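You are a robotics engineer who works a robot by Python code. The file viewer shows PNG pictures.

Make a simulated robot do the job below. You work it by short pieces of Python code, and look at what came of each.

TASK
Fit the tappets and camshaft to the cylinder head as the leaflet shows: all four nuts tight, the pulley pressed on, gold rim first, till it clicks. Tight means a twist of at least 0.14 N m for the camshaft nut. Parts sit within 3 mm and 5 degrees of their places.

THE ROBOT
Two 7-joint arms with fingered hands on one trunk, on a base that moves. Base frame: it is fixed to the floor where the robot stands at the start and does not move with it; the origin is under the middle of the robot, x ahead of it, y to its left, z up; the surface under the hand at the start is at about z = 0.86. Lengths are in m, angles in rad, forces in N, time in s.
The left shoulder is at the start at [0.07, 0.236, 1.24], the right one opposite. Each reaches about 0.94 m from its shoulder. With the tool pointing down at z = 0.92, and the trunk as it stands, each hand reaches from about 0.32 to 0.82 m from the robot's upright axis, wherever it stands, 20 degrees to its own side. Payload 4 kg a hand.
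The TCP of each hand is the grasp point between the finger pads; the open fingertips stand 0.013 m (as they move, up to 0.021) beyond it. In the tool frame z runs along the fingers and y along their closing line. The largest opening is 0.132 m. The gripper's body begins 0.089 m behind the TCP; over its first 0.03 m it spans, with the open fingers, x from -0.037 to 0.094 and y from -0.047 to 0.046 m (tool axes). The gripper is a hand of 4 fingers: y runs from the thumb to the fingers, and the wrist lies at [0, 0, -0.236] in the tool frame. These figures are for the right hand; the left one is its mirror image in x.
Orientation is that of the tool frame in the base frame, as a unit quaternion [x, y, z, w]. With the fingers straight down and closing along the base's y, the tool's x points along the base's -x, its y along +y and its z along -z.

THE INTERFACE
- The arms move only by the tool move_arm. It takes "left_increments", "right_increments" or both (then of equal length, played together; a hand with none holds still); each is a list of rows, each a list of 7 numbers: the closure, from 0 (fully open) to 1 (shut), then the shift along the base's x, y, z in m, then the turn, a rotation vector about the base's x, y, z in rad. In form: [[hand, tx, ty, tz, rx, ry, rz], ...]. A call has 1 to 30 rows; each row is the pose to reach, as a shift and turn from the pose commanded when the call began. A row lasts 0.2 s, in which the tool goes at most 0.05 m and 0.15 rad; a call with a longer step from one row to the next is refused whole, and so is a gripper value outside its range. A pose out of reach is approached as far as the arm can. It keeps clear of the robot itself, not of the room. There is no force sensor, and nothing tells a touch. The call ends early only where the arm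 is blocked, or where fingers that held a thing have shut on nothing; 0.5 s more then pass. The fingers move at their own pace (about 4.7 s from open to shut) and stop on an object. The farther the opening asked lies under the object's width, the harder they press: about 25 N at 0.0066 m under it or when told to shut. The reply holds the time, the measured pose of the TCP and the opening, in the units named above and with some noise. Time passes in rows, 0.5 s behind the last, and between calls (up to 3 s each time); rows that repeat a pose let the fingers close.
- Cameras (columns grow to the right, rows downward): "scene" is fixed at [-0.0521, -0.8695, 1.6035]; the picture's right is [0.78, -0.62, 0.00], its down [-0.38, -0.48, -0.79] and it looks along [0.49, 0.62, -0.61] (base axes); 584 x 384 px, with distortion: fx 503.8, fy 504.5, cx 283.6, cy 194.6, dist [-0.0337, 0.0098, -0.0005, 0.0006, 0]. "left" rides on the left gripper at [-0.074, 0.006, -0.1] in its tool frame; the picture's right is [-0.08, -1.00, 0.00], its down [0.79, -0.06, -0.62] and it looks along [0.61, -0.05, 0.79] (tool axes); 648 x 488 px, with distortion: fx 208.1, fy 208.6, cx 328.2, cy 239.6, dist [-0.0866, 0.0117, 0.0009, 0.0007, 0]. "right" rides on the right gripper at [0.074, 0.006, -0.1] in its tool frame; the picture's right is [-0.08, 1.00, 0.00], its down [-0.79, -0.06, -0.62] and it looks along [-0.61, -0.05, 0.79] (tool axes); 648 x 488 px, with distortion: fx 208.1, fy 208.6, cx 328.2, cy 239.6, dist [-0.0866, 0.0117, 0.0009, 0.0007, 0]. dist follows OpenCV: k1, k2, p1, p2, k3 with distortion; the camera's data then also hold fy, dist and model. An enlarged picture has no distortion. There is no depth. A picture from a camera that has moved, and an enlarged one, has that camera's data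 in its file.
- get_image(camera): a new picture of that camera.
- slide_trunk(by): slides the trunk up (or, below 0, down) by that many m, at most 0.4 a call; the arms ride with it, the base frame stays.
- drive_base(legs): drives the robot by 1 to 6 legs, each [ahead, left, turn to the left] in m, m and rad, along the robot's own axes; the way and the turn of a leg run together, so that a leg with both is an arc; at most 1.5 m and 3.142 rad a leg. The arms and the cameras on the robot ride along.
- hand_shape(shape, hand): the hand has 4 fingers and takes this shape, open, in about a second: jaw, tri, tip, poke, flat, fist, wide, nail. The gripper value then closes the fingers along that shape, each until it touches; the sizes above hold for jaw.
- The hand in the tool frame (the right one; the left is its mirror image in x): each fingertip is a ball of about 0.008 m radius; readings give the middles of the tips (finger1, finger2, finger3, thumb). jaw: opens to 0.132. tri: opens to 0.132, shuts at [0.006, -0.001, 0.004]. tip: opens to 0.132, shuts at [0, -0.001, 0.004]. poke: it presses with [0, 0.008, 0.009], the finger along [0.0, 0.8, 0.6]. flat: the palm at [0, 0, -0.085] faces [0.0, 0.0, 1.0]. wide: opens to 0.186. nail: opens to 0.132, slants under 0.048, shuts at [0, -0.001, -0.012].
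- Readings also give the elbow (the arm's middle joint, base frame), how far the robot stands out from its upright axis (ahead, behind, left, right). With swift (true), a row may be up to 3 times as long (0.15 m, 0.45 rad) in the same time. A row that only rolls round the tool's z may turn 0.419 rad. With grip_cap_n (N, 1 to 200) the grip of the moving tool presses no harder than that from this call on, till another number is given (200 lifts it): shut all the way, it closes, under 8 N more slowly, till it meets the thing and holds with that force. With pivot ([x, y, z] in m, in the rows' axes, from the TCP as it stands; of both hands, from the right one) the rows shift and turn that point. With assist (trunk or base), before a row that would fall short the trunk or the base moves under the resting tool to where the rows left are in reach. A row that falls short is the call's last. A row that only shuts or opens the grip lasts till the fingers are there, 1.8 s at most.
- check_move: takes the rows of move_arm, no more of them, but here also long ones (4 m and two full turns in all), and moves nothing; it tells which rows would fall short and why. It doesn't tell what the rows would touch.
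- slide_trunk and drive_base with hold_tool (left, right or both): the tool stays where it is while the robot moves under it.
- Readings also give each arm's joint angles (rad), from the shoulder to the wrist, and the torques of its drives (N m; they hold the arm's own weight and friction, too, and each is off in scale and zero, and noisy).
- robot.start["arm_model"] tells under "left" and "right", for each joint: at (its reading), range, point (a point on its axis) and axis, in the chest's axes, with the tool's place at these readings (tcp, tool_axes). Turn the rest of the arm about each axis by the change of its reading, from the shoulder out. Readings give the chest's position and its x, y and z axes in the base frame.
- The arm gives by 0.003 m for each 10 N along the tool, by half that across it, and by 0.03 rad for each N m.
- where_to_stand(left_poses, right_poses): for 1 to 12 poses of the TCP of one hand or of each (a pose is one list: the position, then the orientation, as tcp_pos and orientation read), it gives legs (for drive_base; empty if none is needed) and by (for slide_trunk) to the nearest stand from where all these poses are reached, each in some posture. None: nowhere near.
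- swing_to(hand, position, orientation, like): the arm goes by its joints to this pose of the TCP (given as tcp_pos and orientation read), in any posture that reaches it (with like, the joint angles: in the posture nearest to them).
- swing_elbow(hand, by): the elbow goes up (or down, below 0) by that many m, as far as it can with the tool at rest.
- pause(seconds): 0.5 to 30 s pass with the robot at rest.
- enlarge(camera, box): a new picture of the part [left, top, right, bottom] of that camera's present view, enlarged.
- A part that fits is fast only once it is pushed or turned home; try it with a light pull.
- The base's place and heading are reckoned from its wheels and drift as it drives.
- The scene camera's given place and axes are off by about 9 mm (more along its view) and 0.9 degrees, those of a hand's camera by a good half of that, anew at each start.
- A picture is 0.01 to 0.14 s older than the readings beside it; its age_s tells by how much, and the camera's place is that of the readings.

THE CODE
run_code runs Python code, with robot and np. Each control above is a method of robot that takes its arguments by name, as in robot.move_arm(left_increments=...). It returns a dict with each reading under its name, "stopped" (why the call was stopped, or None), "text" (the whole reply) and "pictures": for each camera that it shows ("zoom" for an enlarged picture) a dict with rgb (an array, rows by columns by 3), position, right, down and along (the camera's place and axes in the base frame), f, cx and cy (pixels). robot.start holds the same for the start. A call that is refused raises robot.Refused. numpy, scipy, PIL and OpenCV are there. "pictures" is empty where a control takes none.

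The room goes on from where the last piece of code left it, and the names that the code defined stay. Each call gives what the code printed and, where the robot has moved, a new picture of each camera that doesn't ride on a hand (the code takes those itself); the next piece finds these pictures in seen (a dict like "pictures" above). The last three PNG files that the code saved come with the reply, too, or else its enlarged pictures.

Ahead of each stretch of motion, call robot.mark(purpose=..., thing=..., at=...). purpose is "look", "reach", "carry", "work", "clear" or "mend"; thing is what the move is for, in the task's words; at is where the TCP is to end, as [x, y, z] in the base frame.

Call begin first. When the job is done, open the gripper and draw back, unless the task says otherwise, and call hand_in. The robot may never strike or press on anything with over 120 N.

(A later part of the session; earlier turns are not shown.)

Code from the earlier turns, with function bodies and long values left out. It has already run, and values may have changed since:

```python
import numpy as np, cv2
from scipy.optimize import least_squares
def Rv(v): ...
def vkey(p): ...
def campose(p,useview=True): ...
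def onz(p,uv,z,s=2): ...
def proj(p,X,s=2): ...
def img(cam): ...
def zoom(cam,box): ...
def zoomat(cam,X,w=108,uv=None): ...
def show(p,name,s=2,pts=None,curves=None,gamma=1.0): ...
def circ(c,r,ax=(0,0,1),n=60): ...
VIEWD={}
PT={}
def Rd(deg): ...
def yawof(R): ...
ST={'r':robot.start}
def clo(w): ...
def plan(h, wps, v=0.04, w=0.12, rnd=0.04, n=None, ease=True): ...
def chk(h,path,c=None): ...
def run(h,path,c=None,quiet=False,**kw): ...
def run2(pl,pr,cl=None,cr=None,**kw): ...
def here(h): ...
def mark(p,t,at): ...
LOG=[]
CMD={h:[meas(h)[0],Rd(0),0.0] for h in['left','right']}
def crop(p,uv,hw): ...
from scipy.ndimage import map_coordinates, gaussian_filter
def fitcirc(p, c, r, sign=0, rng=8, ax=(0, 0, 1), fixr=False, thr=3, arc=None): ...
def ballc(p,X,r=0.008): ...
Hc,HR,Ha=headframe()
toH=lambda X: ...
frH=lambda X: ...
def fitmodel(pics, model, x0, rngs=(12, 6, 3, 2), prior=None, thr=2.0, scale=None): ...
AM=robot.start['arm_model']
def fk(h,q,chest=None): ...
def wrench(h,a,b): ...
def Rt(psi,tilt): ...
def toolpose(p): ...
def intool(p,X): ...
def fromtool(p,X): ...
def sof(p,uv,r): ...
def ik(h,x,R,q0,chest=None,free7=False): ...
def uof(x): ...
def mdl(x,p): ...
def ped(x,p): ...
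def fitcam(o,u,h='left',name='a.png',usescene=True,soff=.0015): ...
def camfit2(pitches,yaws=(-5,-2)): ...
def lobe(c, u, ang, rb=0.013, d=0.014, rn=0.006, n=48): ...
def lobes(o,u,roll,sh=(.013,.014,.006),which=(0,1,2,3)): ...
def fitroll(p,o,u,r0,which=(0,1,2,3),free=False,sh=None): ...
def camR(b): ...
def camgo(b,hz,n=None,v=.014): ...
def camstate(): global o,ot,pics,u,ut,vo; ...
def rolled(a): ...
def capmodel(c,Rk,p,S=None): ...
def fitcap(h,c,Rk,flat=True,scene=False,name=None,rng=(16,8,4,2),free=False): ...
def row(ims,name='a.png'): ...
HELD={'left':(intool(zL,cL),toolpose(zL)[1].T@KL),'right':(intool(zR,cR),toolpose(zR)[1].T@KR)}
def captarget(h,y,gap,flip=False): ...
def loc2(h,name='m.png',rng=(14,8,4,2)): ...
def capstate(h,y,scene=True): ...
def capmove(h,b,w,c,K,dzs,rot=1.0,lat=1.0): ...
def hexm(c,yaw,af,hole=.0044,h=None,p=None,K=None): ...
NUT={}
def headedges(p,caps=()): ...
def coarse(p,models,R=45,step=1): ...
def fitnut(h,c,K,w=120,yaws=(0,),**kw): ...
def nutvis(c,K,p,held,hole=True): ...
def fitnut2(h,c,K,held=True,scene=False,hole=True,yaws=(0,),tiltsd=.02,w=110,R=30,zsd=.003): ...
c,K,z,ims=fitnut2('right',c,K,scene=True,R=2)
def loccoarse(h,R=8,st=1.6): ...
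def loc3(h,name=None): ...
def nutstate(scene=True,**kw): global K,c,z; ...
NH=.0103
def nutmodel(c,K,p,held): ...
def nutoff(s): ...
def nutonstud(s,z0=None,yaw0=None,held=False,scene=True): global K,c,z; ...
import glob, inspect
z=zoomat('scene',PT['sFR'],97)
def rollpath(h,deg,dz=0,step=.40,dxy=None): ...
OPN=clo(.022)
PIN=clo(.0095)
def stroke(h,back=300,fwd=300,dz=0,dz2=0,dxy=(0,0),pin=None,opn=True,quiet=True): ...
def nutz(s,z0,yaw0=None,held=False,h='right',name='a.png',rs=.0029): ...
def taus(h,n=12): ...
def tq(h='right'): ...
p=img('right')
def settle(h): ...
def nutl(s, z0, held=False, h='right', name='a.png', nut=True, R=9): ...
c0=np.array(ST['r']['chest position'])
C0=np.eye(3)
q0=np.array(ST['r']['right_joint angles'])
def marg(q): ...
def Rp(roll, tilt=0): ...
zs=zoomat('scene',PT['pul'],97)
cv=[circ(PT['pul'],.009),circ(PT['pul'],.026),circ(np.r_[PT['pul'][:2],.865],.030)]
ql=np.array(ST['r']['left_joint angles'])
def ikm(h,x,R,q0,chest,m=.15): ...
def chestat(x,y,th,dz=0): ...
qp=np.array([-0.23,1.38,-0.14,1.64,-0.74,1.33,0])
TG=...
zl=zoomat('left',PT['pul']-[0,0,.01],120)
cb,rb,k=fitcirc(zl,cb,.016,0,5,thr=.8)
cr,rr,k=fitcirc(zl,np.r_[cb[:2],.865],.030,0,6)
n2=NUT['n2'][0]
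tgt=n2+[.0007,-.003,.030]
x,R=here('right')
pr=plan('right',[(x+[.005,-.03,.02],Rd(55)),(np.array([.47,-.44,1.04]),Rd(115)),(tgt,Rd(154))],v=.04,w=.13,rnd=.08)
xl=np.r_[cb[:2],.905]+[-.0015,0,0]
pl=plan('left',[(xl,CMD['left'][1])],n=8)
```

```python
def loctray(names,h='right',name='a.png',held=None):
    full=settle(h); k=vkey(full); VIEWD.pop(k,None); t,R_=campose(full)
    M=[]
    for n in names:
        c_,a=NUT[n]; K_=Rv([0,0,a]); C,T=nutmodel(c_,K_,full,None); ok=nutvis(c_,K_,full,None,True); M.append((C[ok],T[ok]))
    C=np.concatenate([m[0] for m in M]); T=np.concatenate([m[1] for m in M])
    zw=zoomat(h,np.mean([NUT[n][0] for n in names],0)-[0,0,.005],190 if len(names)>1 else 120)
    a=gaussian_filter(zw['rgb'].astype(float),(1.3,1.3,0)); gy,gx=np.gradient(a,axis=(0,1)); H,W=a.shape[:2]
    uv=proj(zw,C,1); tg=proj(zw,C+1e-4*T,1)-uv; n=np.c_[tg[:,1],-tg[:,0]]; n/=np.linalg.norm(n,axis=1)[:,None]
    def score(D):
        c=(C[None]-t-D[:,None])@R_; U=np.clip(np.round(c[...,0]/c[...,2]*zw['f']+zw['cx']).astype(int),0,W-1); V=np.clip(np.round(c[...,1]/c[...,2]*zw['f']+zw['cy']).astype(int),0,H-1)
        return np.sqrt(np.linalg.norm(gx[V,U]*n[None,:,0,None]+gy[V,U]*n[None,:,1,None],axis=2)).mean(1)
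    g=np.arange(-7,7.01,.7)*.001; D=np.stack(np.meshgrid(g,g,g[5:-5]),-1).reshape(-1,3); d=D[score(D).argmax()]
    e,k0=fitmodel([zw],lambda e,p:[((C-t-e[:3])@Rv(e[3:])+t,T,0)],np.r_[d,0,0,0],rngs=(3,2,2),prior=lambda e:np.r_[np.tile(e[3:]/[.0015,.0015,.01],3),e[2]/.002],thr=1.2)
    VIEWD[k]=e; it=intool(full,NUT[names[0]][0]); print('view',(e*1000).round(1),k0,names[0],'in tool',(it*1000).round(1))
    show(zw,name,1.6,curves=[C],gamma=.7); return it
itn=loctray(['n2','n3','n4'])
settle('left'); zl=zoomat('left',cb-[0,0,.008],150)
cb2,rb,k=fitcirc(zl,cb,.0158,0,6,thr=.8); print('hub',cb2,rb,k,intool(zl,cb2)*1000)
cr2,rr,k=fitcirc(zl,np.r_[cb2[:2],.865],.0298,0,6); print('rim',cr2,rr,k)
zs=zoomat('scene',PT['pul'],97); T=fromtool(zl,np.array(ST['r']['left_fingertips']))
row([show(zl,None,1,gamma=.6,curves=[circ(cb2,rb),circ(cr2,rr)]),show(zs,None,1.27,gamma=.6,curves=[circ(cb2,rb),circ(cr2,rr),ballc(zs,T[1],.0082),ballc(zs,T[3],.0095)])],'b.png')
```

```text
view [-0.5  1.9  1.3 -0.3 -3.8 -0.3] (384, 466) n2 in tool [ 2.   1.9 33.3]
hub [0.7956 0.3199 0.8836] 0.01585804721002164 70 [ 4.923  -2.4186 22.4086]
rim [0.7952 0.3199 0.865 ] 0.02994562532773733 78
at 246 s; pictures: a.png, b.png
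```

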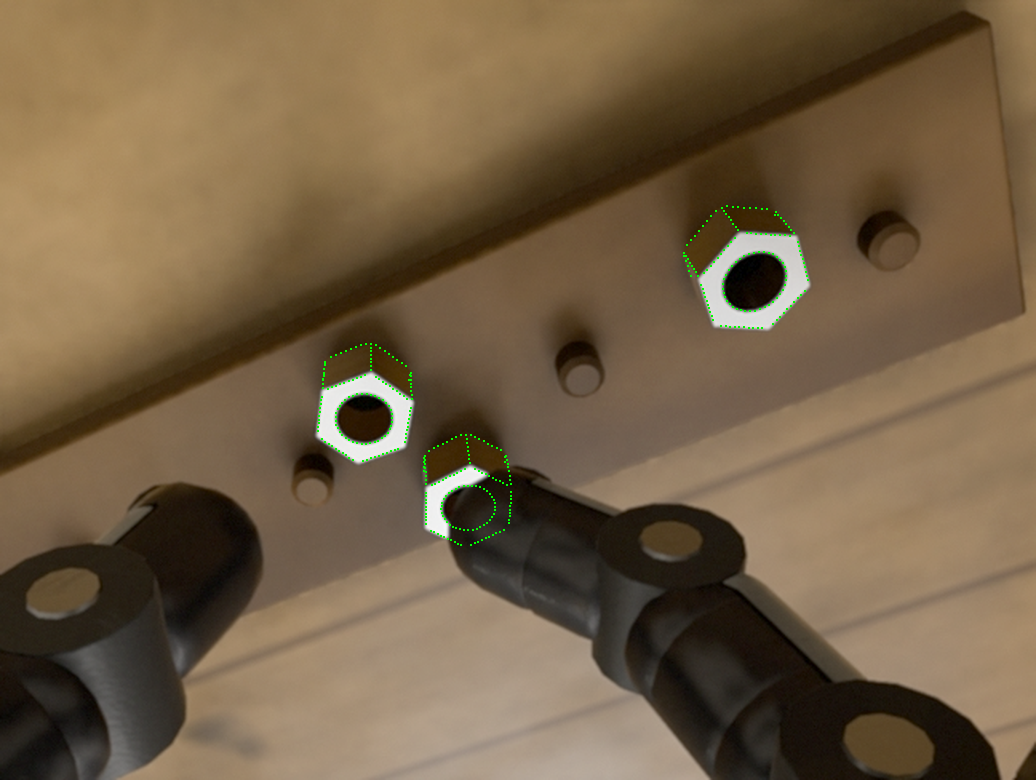

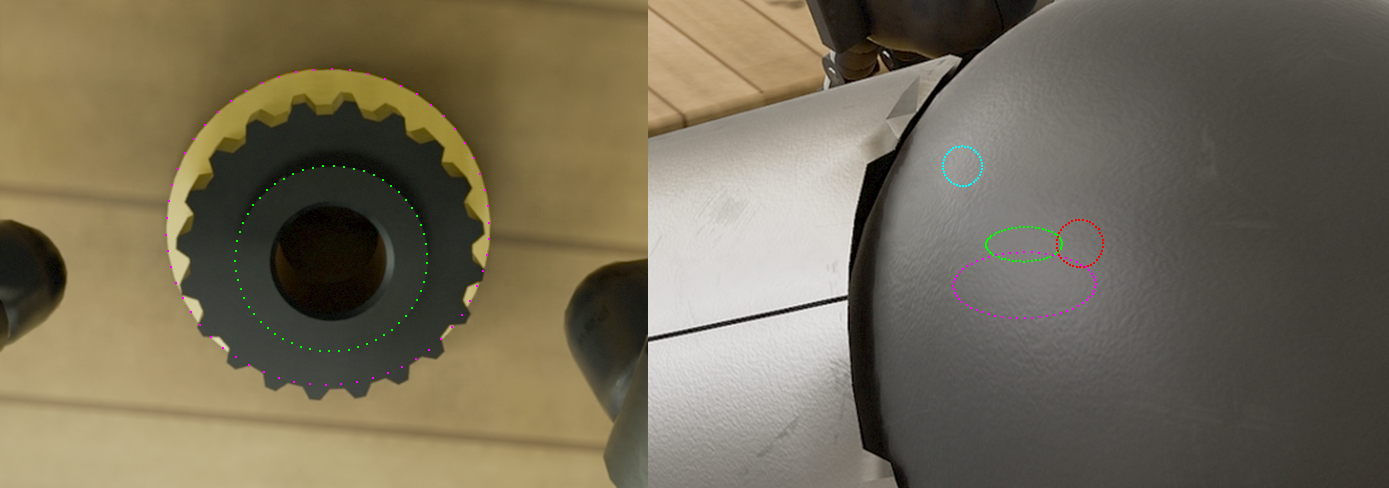

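```python
x,R=here('left'); d=intool(zl,np.r_[cb2[:2],.875])-np.array([0,-.001,.0045]); pl=plan('left',[(x+R@d,R)],n=5); pl+= [pl[-1]]*4
x,R=here('right'); pr=plan('right',[(x+R@(itn-[.0003,-.0003,.0055]),Rd(152))],n=6)
r=run2(pl,pr,[clo(.072)]*4+[clo(.068)]+[clo(.046)]*4,clo(.022),grip_cap_n=15)
itn=loctray(['n2','n4'])
zl=zoom('left',[180,100,480,326]); show(zl,'b.png',1.5,gamma=.6)
```

```text
TEXT: ["left joints allow a turn about the tool's z of: [0.524, -5.934]", "right joints allow a turn about the tool's z of: [5.411, -1.047]"]
left t 248.4 tcp [0.7955 0.3212 0.8785] err mm [0.2 1.4 0.7] rot mrad [-3.  3. -5.] yaw -3.3 w 0.0469 stop None
   q [ 1.621  0.326 -2.215  0.609 -0.887  0.414 -2.677] tau [26.14 -0.84  3.91 -4.88  0.45 -0.46 -0.1 ] chest 1.2396
   tips [[-0.0233, 0.0972, -0.0069], [0.0005, 0.0304, 0.0045], [0.023, 0.0937, -0.005], [0.0002, -0.0345, 0.0026]]
right t 248.4 tcp [ 0.4774 -0.5499  0.8823] err mm [-1.3  1.5  0. ] rot mrad [1. 4. 2.] yaw 152.1 w 0.0216 stop None
   q [-0.78   2.159  0.136  1.593 -0.827  0.389 -2.197] tau [13.45 11.12  5.65 -3.17 -0.05  0.01 -0.08] chest 1.2396
   tips [[0.0225, 0.102, -0.0119], [-0.0006, 0.0178, 0.0057], [-0.0231, 0.1004, -0.0105], [0.0005, -0.0208, 0.0031]]
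view [-0.4  3.5  1.2 -0.5 -3.7  1. ] (314, 380) n2 in tool [-0.3 -1.6  4.5]
at 248 s; pictures: scene, a.png, b.png
```

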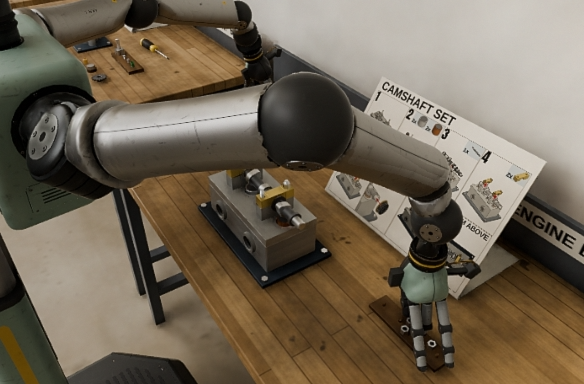

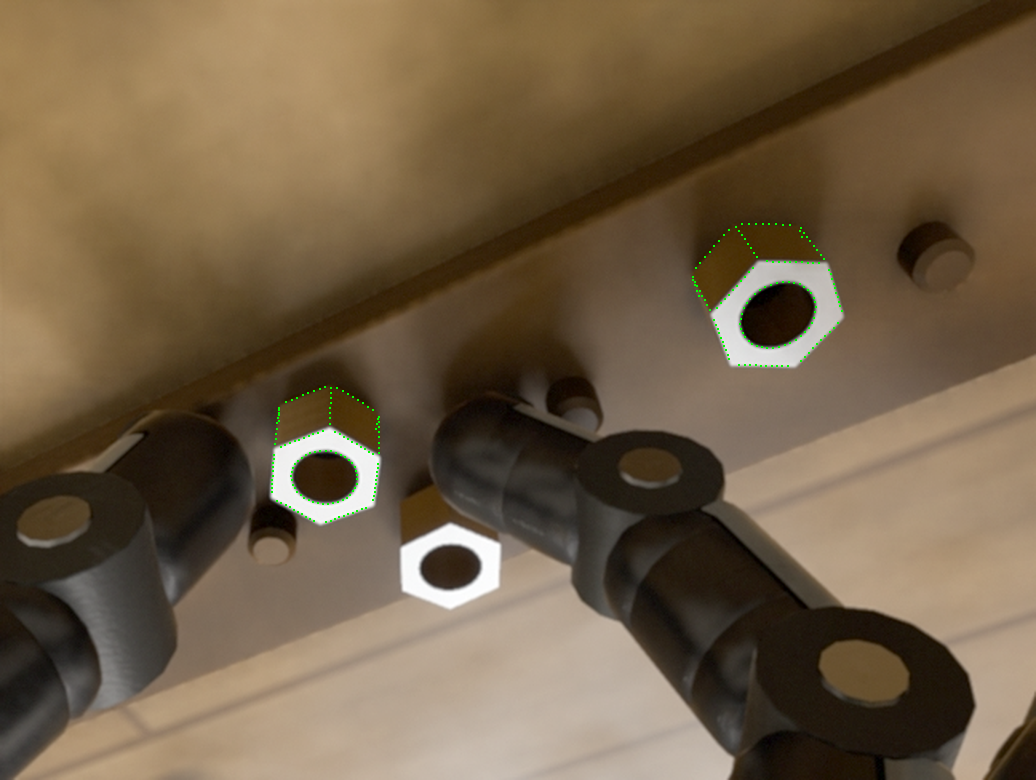

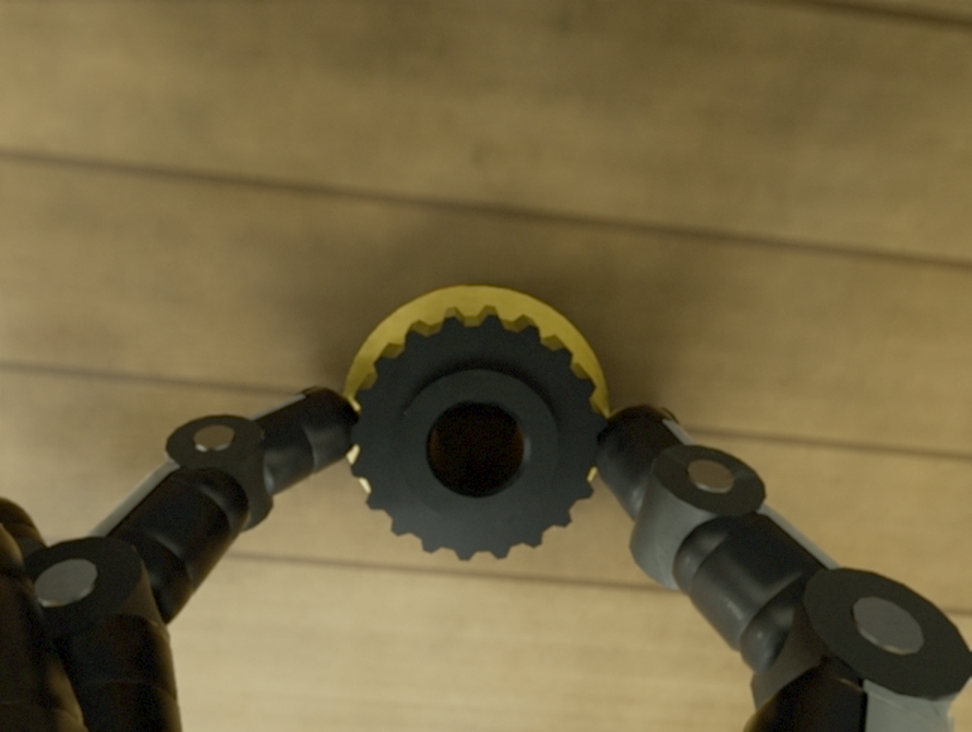

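```python
zl=zoomat('left',cb2-[0,0,.008],170)
cb3,rb,k=fitcirc(zl,cb2,.0158,0,6,thr=.8); cr3,rr,k=fitcirc(zl,np.r_[cb3[:2],.865],.030,0,6); print(cb3,rb,cr3,rr); PULT=intool(zl,cb3); print(PULT); PULZ=CMD['left'][0][2]
x,R=here('right'); x1=x+R@np.array([-.0005,-.001,.0011])
pr=[(x1,R)]*5+[(x1+[0,0,z_],R) for z_ in(.004,.012,.02,.028)]
xl,Rl=here('left'); pl=plan('left',[(xl+[0,0,.02],Rl),(xl+[-.02,-.02,.06],Rl)],n=9)
mark('carry','camshaft nut',PT['sNR'])
r=run2(pl,pr,None,[clo(.022)]+[PIN]*8)
HELD['right']=(np.array([.0003,-.0005,.0035]),Rd(152).T@Rv([0,0,np.radians(54)]))
settle('right'); nutstate(scene=False,yaws=(-6,-3,0,3,6,9))
zl=zoom('left',[180,100,480,326]); show(zl,'b.png',1.5,gamma=.6)
```

```text
[0.7947 0.3197 0.8836] 0.015859508251611504 [0.7942 0.3197 0.865 ] 0.02997622713411488
[-0.0026 -0.0008 -0.0028]
TEXT: ["left joints allow a turn about the tool's z of: [0.698, -6.283]", "right joints allow a turn about the tool's z of: [5.411, -1.047]"]
left t 250.7 tcp [0.7743 0.301  0.9377] err mm [-1.   1.2 -0.1] rot mrad [-2. -1. -1.] yaw -3.0 w 0.0473 stop None
   q [ 1.773  0.431 -2.147  0.894 -0.99   0.302 -2.611] tau [26.18 -1.73  7.53 -3.85  0.65 -0.39 -0.07] chest 1.2396
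   tips [[-0.0234, 0.081, 0.0019], [0.0003, 0.0304, 0.0049], [0.0229, 0.0901, -0.0023], [0.0008, -0.0335, 0.0038]]
right t 250.7 tcp [ 0.477  -0.5493  0.9108] err mm [-1.7  1.   1.6] rot mrad [1. 4. 2.] yaw 152.1 w 0.0112 stop None
   q [-0.7    2.169  0.113  1.613 -0.873  0.417 -2.204] tau [12.42 12.32  6.09 -3.62 -0.06  0.1  -0.09] chest 1.2396
   tips [[0.0235, 0.0774, 0.0042], [-0.0002, 0.011, 0.0048], [-0.0224, 0.0811, 0.0026], [0.0, -0.0156, 0.0028]]
nut H [  92.64 -373.44  -55.25] yaw 57.7 tilt [1.7 1.5] (100, 105) in tool [ 0.3 -0.4  3.8]
at 251 s; pictures: scene, a.png, b.png
```

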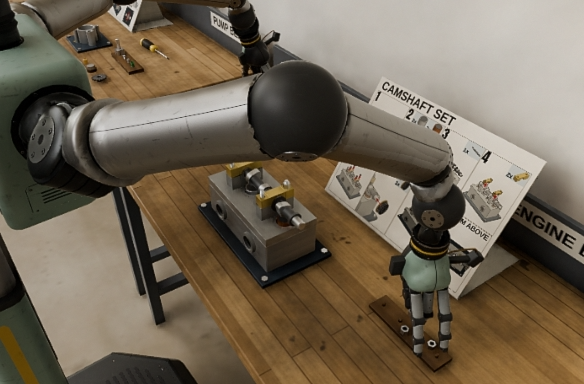

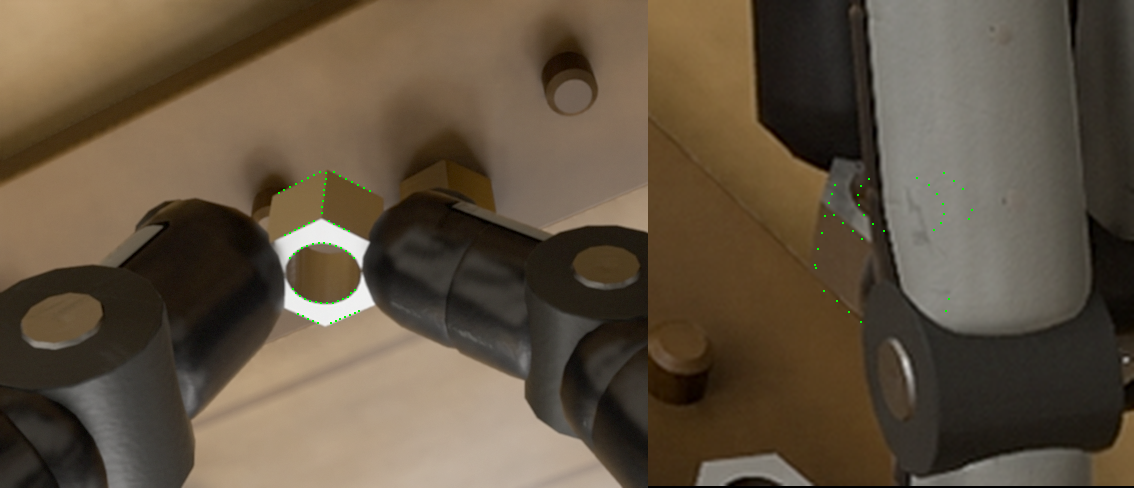

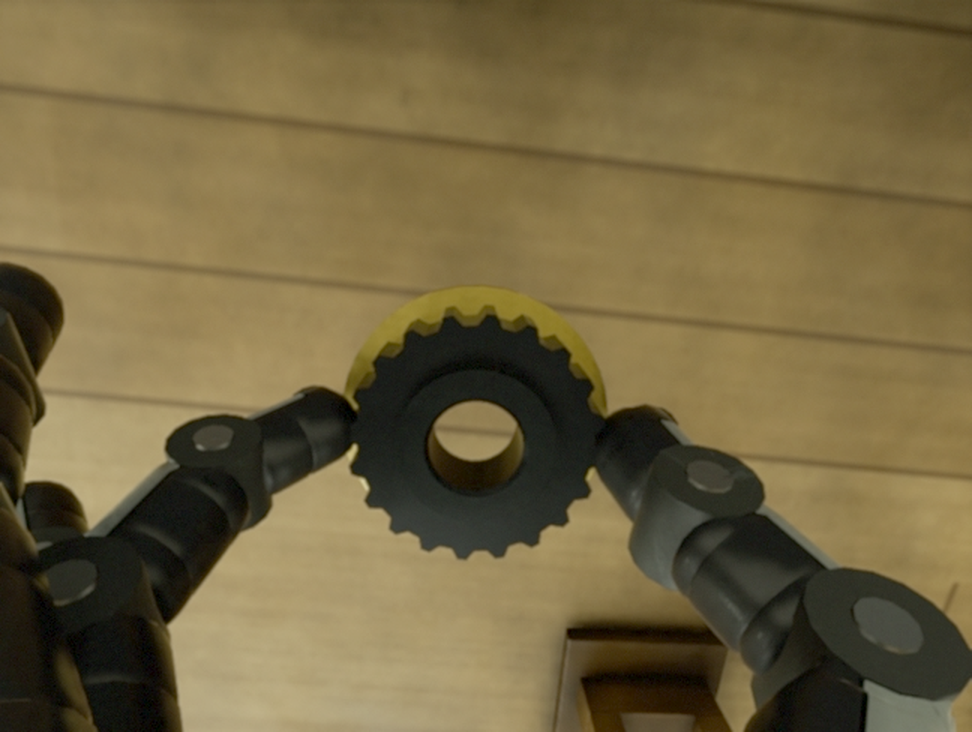

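```python
HELD['right']=(intool(z,c),toolpose(z)[1].T@K)
SPOT=np.array([.575,-.105]); RL=Rt(-15,18)
pl=plan('left',[(np.array([.70,.17,.985]),Rt(-7,18)),(np.r_[SPOT+[.02,.04],.975],RL),(np.r_[SPOT,PULZ+.04],RL),(np.r_[SPOT,PULZ+.012],RL)],v=.04,rnd=.06)
x,R=here('right'); pr=plan('right',[(x+[0,.01,.06],Rd(165)),(np.array([.43,-.43,1.05]),Rd(205))],n=len(pl),rnd=.06)
print(len(pl),chk('left',pl),chk('right',pr))
mark('carry','pulley',np.r_[SPOT,PULZ])
r=run2(pl,pr)
settle('left'); loc3('left','c.png'); p=img('left'); print('hub',fromtool(p,PULT)); show(p,'a.png',2,gamma=.7)
zs=zoomat('scene',np.r_[SPOT,.92],160); show(zs,'b.png',2,gamma=.7)
```

```text
15 every row is in reach every row is in reach
TEXT: ["left joints allow a turn about the tool's z of: [1.396, -5.061]", "right joints allow a turn about the tool's z of: [5.934, -0.175]"]
left t 254.9 tcp [ 0.5725 -0.1053  0.892 ] err mm [-2.5 -0.3  2.2] rot mrad [ 1.  2. -2.] yaw -15.1 w 0.0473 stop None
   q [ 1.735 -0.07  -1.944  1.422 -1.108 -0.082 -1.897] tau [21.31  1.79  8.43 -2.89  0.2  -0.42 -0.09] chest 1.2391
   tips [[-0.0234, 0.081, 0.0019], [0.0003, 0.0304, 0.0049], [0.0229, 0.0901, -0.0023], [0.0008, -0.0335, 0.0038]]
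right t 254.9 tcp [ 0.4293 -0.4288  1.0505] err mm [-0.7  1.2  0.5] rot mrad [-1.  6. -5.] yaw -155.3 w 0.0103 stop None
   q [-0.218  2.36   0.054  2.058 -0.97   0.557 -2.798] tau [ 9.68 11.    5.61 -4.56 -0.02  0.01 -0.08] chest 1.2391
   tips [[0.0228, 0.0888, -0.0021], [0.0001, 0.0117, 0.0048], [-0.0236, 0.09, -0.0025], [0.0, -0.0156, 0.0028]]
view corr [-0.  0.  0.  0.  0.  0.] (60, 60)
Traceback (most recent call last):
  File "code170", line 8, in <module>
    settle('left'); loc3('left','c.png'); p=img('left'); print('hub',fromtool(p,PULT)); show(p,'a.png',2,gamma=.7)
                    ~~~~^^^^^^^^^^^^^^^^
  File "code120", line 14, in loc3
    def loc3(h,name=None): d=loccoarse(h); loc2(h,name,rng=(8,4,2))
                                           ~~~~^^^^^^^^^^^^^^^^^^^^
  File "code102", line 25, in loc2
    if name: row([show(p,None,.6,curves=[C]) for p in pics],name)
             ~~~^^^^^^^^^^^^^^^^^^^^^^^^^^^^^^^^^^^^^^^^^^^^^^^^^
  File "code99", line 19, in row
    M=Image.new('RGB',(sum(i.width for i in ims),max(i.height for i in ims))); a=0
                                                 ~~~^^^^^^^^^^^^^^^^^^^^^^^
ValueError: max() iterable argument is empty
at 255 s; pictures: scene, 1680_zoom.png
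```

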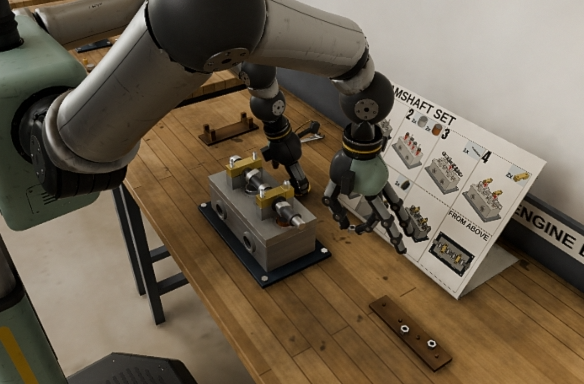

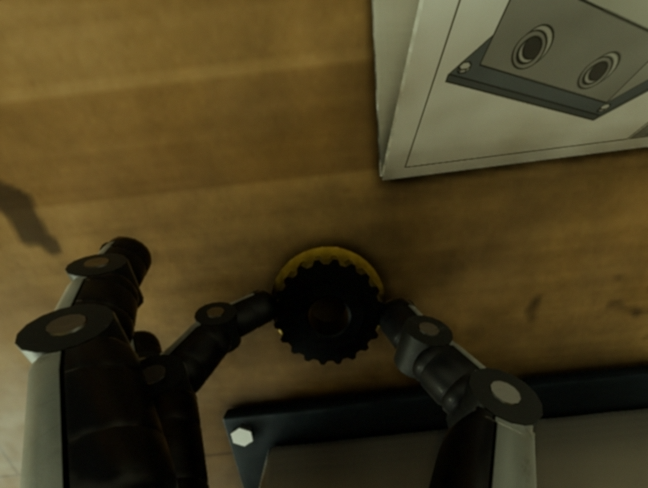

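```python
p=img('left'); VIEWD.pop(vkey(p),None); hub=fromtool(p,PULT); print(hub)
zs=zoomat('scene',hub,97); rim=hub-[0,0,.0186]
zl=zoomat('left',PT['boFL'],108)
row([show(zs,None,1.6,gamma=.6,curves=[circ(hub,.016),circ(rim,.03)]),show(zl,None,1,pts=[PT['boFL']],gamma=.6)])
```

```text
[ 0.5733 -0.1043  0.8964]
at 255 s; pictures: a.png
```

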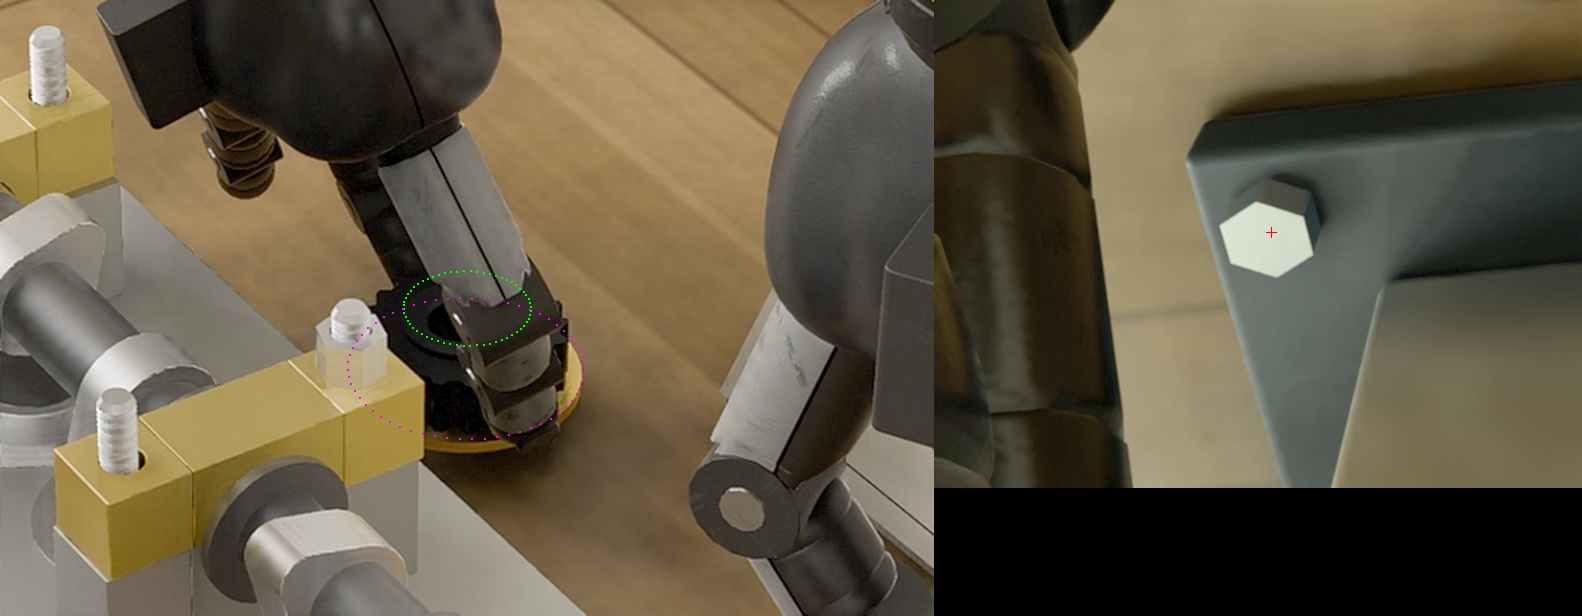

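```python
x,R=here('left'); x1=x-[0,0,.0128]
P=plan('left',[(x1,R)],n=4)+[(x1,R)]*2
r=run('left',P,[CMD['left'][2]]*5+[clo(.072)])
p=settle('left'); zl=zoomat('left',fromtool(p,PULT)-[0,0,.008],170); c_=np.r_[fromtool(p,PULT)[:2],.8836]
cb3,rb,k=fitcirc(zl,c_,.0158,0,6,thr=.5); cr3,rr,k=fitcirc(zl,np.r_[cb3[:2],.865],.030,0,6,thr=1); print(cb3,rb,cr3,rr)
zs=zoomat('scene',cb3,97); cv=[circ(cb3,.016),circ(cr3,.03)]
row([show(zs,None,1.3,gamma=.6,curves=cv),show(zl,None,1,curves=cv,gamma=.5)])
```

```text
TEXT: ["left joints allow a turn about the tool's z of: [1.396, -5.061]"]
left t 257.6 tcp [ 0.5749 -0.1042  0.8782] err mm [-0.1  0.8  1.2] rot mrad [-1.  0. -2.] yaw -15.1 w 0.0713 stop None
   q [ 1.712 -0.073 -1.96   1.41  -1.091 -0.096 -1.906] tau [20.2   1.17  8.58 -2.04  0.14 -0.37 -0.09] chest 1.2391
   tips [[-0.0226, 0.1012, -0.0116], [-0.0001, 0.0441, 0.0049], [0.0235, 0.0992, -0.0094], [-0.0009, -0.0451, 0.0041]]
[ 0.5728 -0.1042  0.8836] 0.015818351916907947 [ 0.5723 -0.1041  0.865 ] 0.029859452580856025
at 258 s; pictures: scene, a.png
```

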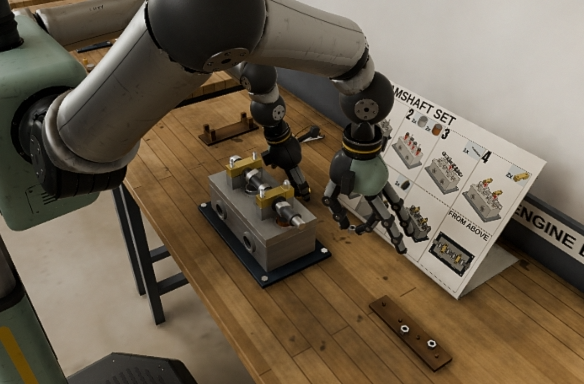

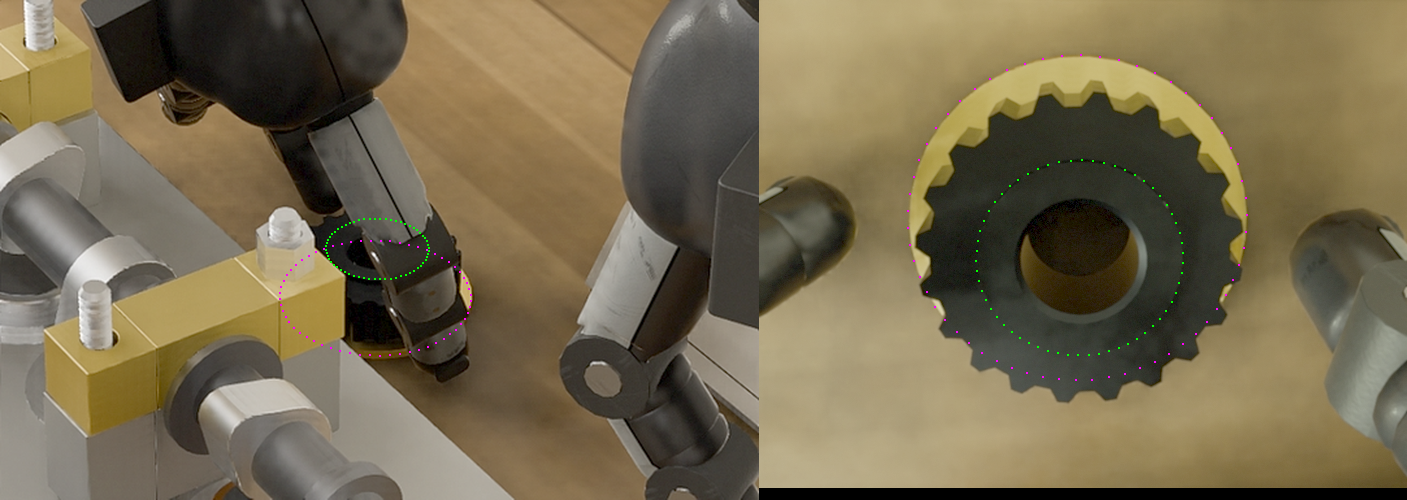

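```python
PT['pul2']=np.array([.5725,-.1042,.8836])
x,R=here('left'); pl=plan('left',[(x+[.002,.003,.09],R),(np.array([.58,.08,1.08]),Rt(-12,12)),(np.array([.54,.32,1.12]),Rt(-5,8))],v=.045,rnd=.06)
tg=PT['sNR']+[.003,-.003,.0103+.005+.0038-.0025]
pr=plan('right',[(tg+[.004,-.02,.022],Rd(238)),(tg,Rd(243))],n=len(pl)-3,rnd=.03); pr=[here('right')]*3+pr
print(len(pl),chk('left',pl),chk('right',pr))
mark('carry','camshaft nut',PT['sNR']+[0,0,.002])
r=run2(pl,pr)
it=nutl('sNR',0,nut=False,name='b.png'); nutstate(); nutoff('sNR')
```

```text
14 every row is in reach every row is in reach
TEXT: ["left joints allow a turn about the tool's z of: [0.698, -5.411]", "right joints allow a turn about the tool's z of: [5.76, -0.175]"]
left t 261.7 tcp [0.5364 0.3225 1.1223] err mm [-3.6  2.5  2.3] rot mrad [-2. -0. -3.] yaw -5.2 w 0.0714 stop None
   q [ 2.489  0.826 -2.276  1.813 -1.353  0.469 -2.37 ] tau [15.13 -8.4   8.01 -4.09  0.22 -0.19 -0.06] chest 1.2404
   tips [[-0.0231, 0.0998, -0.0101], [-0.0001, 0.0441, 0.0049], [0.0225, 0.1026, -0.0119], [-0.0009, -0.0451, 0.0041]]
right t 261.7 tcp [ 0.3832 -0.2292  1.0462] err mm [-2.1 -0.2  0.5] rot mrad [ 3. -1. -6.] yaw -117.3 w 0.0105 stop None
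   q [-0.52   2.391  0.749  2.388 -1.052  0.476 -2.782] tau [10.98  4.77  5.4  -3.95 -0.04 -0.02 -0.11] chest 1.2404
   tips [[0.0239, 0.0942, -0.0052], [0.0001, 0.0117, 0.0048], [-0.023, 0.0939, -0.0049], [0.0, -0.0156, 0.0028]]
view [ 0.1  3.2  0.5 -1.3  0.4  0.4] (269, 310)
stud in tool [ 0.7 -0.  19.7]
nut H [-27.99 -62.48  81.96] yaw 150.6 tilt [-2.4  1. ] (83, 101) in tool [0.3 0.2 4.9]
nut H [-28.14 -62.77  81.47] yaw 150.5 tilt [-2.3  0.3] (147, 168) in tool [-0.   0.2  5.4]
foot off [ 0.29 -0.81  4.  ]
at 262 s; pictures: scene, b.png, a.png
```

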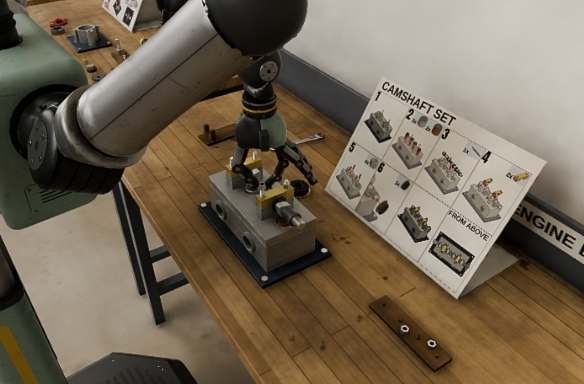

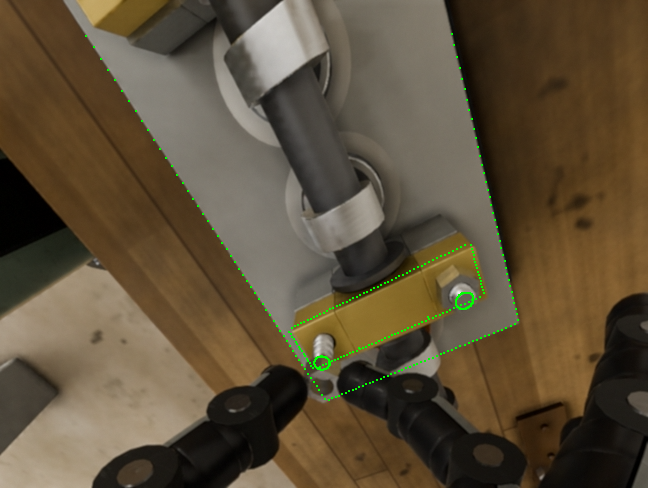

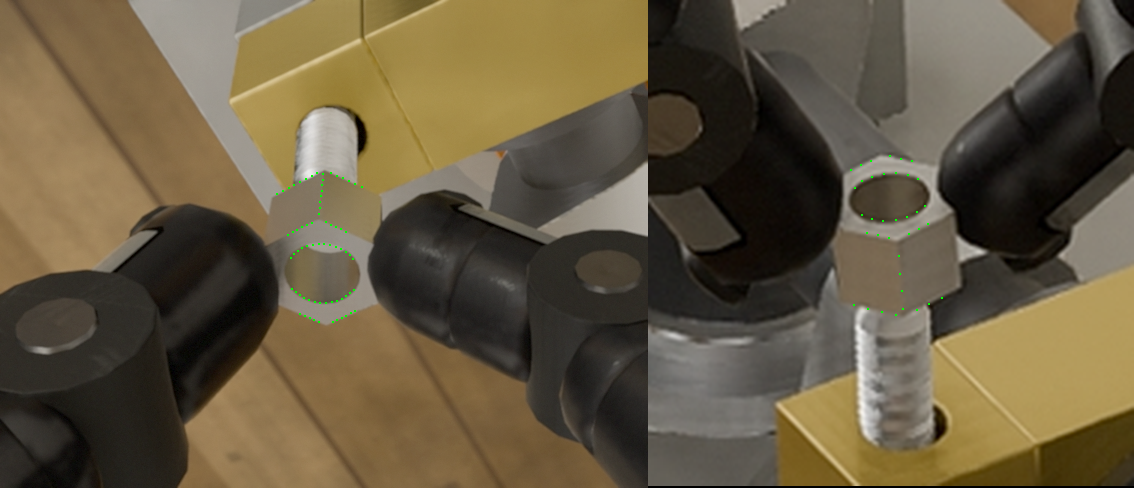

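```python
o=toH(c-K[:,2]*NH)-toH(PT['sNR']); x,R=here('right'); x1=x-HR@np.array([o[0]*.7,o[1],0])
r=run('right',[(x1-[0,0,dz],R) for dz in(.001,.003,.005,.007,.009)]); print(wrench('right',LOG[-2],LOG[-1]))
HELD['right']=(intool(z,c),toolpose(z)[1].T@K)
it=nutl('sNR',0,nut=False,name=None); nutstate(); nutoff('sNR')
```

```text
TEXT: ["right joints allow a turn about the tool's z of: [5.76, -0.175]"]
right t 263.2 tcp [ 0.3841 -0.227   1.0392] err mm [-1.1  1.2  2.5] rot mrad [ 3. -1.  3.] yaw -116.8 w 0.0098 stop None
   q [-0.543  2.4    0.744  2.389 -1.038  0.452 -2.78 ] tau [11.27  4.71  5.87 -3.44  0.11 -0.05 -0.01] chest 1.2404
   tips [[0.0235, 0.0877, -0.0022], [0.0001, 0.0117, 0.0048], [-0.0233, 0.0901, -0.0018], [0.0, -0.0156, 0.0028]]
[ 2.31 -1.2  -0.63  0.15  0.59  0.1 ]
view [-0.9  6.   0.3 -8.1 -5.4  0.5] (293, 402)
stud in tool [-2.2  1.5 11.5]
nut H [-28.86 -59.05  73.38] yaw 152.3 tilt [-4.2  6.8] (79, 96) in tool [ 0.2 -0.3  5.3]
nut H [-28.93 -59.2   73.14] yaw 152.3 tilt [-4.3  6.8] (92, 138) in tool [ 0.1 -0.3  5.5]
foot off [-0.05  1.63 -4.24]
at 263 s; pictures: scene, a.png
```

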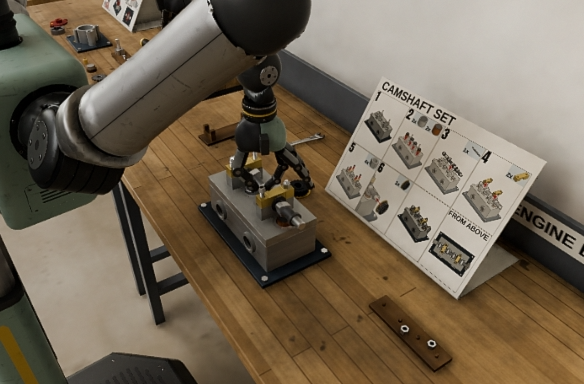

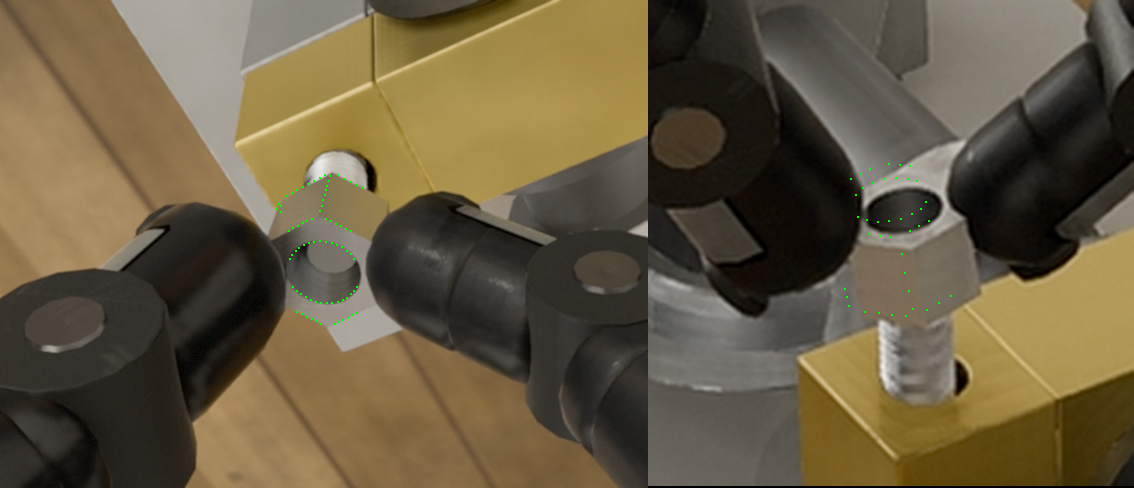

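```python
loc3('right'); p=img('right'); print('stud in tool',intool(p,PT['sNR'])*1000)
c,K,z,ims=fitnut2('right',fromtool(p,[.0002,-.0003,.0055]),K,tiltsd=.2)
c,K,z,ims=fitnut2('right',c,K,tiltsd=.2,scene=True,R=0); row(ims); nutoff('sNR')
```

```text
view corr [ 0.3  3.7  0.3 -1.   0.4 -0.3] (542, 659)
stud in tool [-1.0946  0.4259 11.2538]
nut H [-28.24 -60.5   73.15] yaw 152.0 tilt [-4.   6.6] (79, 104) in tool [ 0.2 -0.4  5.3]
nut H [-28.41 -60.81  72.56] yaw 152.4 tilt [-4.   6.3] (140, 178) in tool [-0.2 -0.4  5.9]
foot off [ 0.41  0.11 -4.83]
at 263 s; pictures: a.png
```

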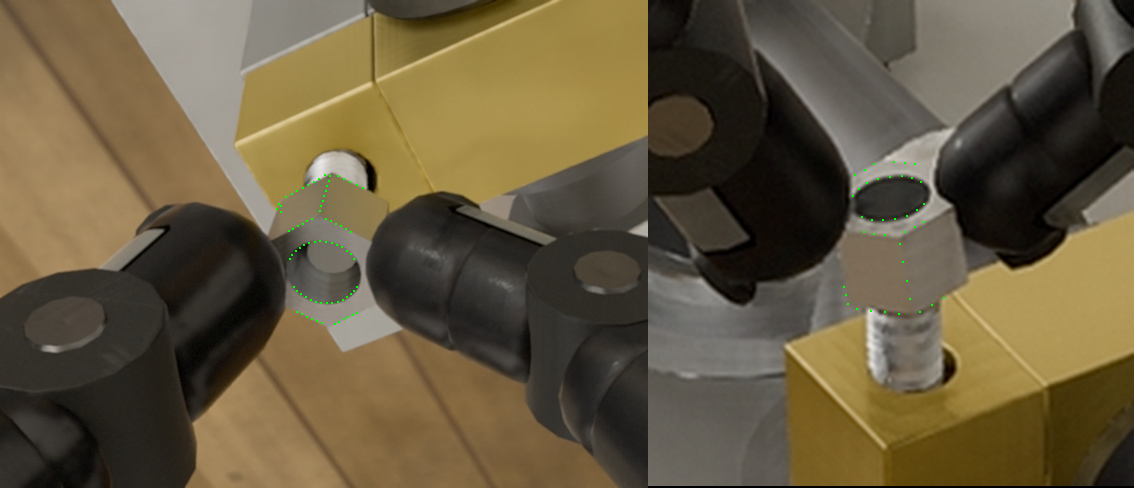

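```python
x,R=here('right'); x1=x+HR@np.array([.0004,-.001,0])
r=run('right',[(x1-[0,0,dz],R) for dz in(.0005,.0025,.0045,.0065)]); print(wrench('right',LOG[-3],LOG[-1]))
settle('right'); loc3('right'); p=img('right')
c,K,z,ims=fitnut2('right',fromtool(p,[.0002,-.0003,.0055]),Rv([0,0,np.radians(152)]),tiltsd=.1,hole=False)
c,K,z,ims=fitnut2('right',c,K,tiltsd=.1,scene=True,R=0,hole=False); row(ims); nutoff('sNR')
```

```text
TEXT: ["right joints allow a turn about the tool's z of: [5.76, -0.175]"]
right t 264.5 tcp [ 0.3847 -0.2275  1.0341] err mm [-0.8  1.7  3.9] rot mrad [ 5. -1.  3.] yaw -116.8 w 0.0084 stop None
   q [-0.553  2.398  0.733  2.388 -1.033  0.435 -2.787] tau [ 9.59  4.92  4.3  -3.3  -0.34 -0.16 -0.1 ] chest 1.2392
   tips [[0.023, 0.0994, -0.0102], [0.0003, 0.0111, 0.0044], [-0.0229, 0.0996, -0.0098], [0.0, -0.0156, 0.0028]]
[-0.08  0.62  4.53  0.14  0.09  0.01]
view corr [-0.1  3.5  0.5 -0.6 -0.8  1.3] (563, 668)
nut H [-27.05 -60.5   68.93] yaw 158.8 tilt [0.7 0.9] (60, 62) in tool [ 1.2 -0.5  5. ]
nut H [-27.2  -60.71  68.49] yaw 159.1 tilt [0.7 1. ] (77, 82) in tool [ 0.9 -0.5  5.5]
foot off [ 0.69  1.08 -8.98]
at 264 s; pictures: scene, a.png
```

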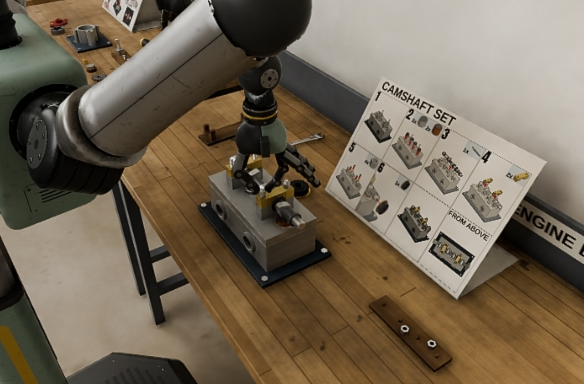

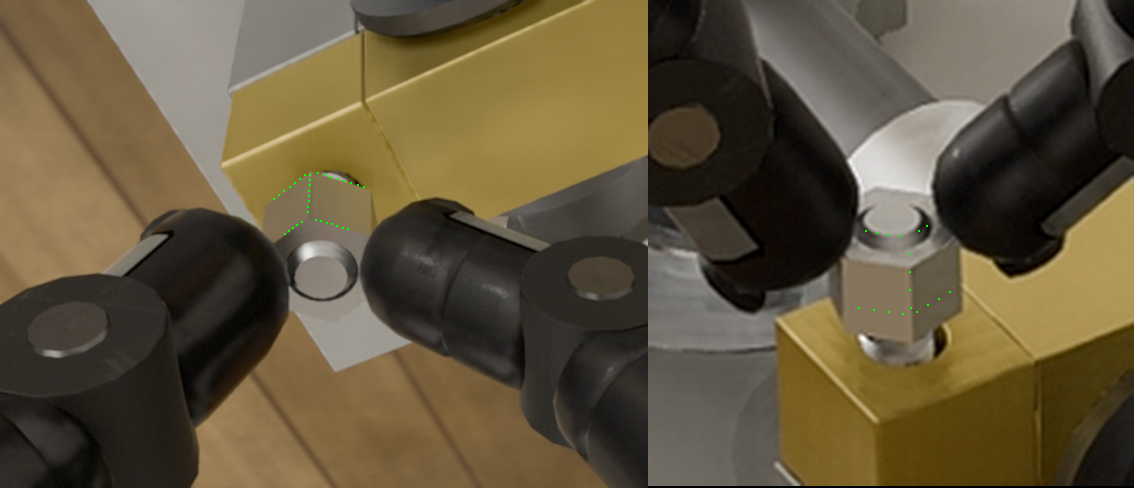

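```python
def look(s,z0,held=False,name='a.png',h='right'):
    best=None
    for m in(0,1):
        if m==0: settle(h); loc3(h); o=nutz(s,z0,held=held,name=name,rs=.003)
        else: o=nutl(s,z0,held=held,name=name)
        if abs(o[0]-z0)<.0009 and FITQ[0]>.8: break
    lag=(o[1]-yawof(CMD[h][1])-90+30)%60-30; print('   => top',round(o[0]*1000,2),'lag',round(lag,1),'torque',tq(h)); return o[0],lag,o[2],o[1]
src=inspect.getsource(nutz).replace("    zs=zoomat('scene',P,97)","    FITQ[0]=k[0]/k[1]; zs=zoomat('scene',P,97)"); FITQ=[0]
open('lib8.py','w').write(src); exec(compile(src,'lib8.py','exec'),globals())
zt,lag,it,yw=look('sNR',.066,held=True)
x,R=here('right'); d=it-np.array([.0003,-.0002,.0018]); d[2]-=.0014; print(d); R1=Rv([0,0,np.radians(min(lag,4))])@R
r=run('right',[(x,R),(x+R@d*.5,R1),(x+R@d,R1)],OPN)
zt,lag,it,yw=look('sNR',.066,name='b.png')
```

```text
view corr [-0.1  3.4  0.5 -0.4 -0.9  1.3] (555, 651)
sNR nut top 65.65 dxy [-0.1  -0.26] yaw 39.4 r 3.19 (85, 102) in tool [-0.8 -0.8  8.3] tcp zH 74.0
   => top 65.65 lag 6.4 torque -0.03
[-0.0011 -0.0006  0.0051]
TEXT: ["right joints allow a turn about the tool's z of: [5.76, -0.175]"]
right t 266.3 tcp [ 0.3843 -0.228   1.0256] err mm [-0.2  2.   0.6] rot mrad [ 3. -1. -4.] yaw -113.3 w 0.0221 stop None
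   q [-0.562  2.4    0.723  2.395 -1.025  0.417 -2.847] tau [11.3   4.59  5.34 -3.33 -0.09 -0.01 -0.07] chest 1.2397
   tips [[0.0232, 0.101, -0.0109], [-0.0005, 0.0193, 0.0048], [-0.0233, 0.1025, -0.0125], [-0.0001, -0.0208, 0.0037]]
view corr [-0.1  4.5  1.  -1.7  0.  -0.7] (377, 433)
sNR nut top 66.05 dxy [-0.06 -0.04] yaw 38.6 r 3.01 (145, 161) in tool [ 0.6 -0.3  1.1] tcp zH 67.2
   => top 66.05 lag 1.6 torque 0.0
at 266 s; pictures: scene, a.png, b.png
```

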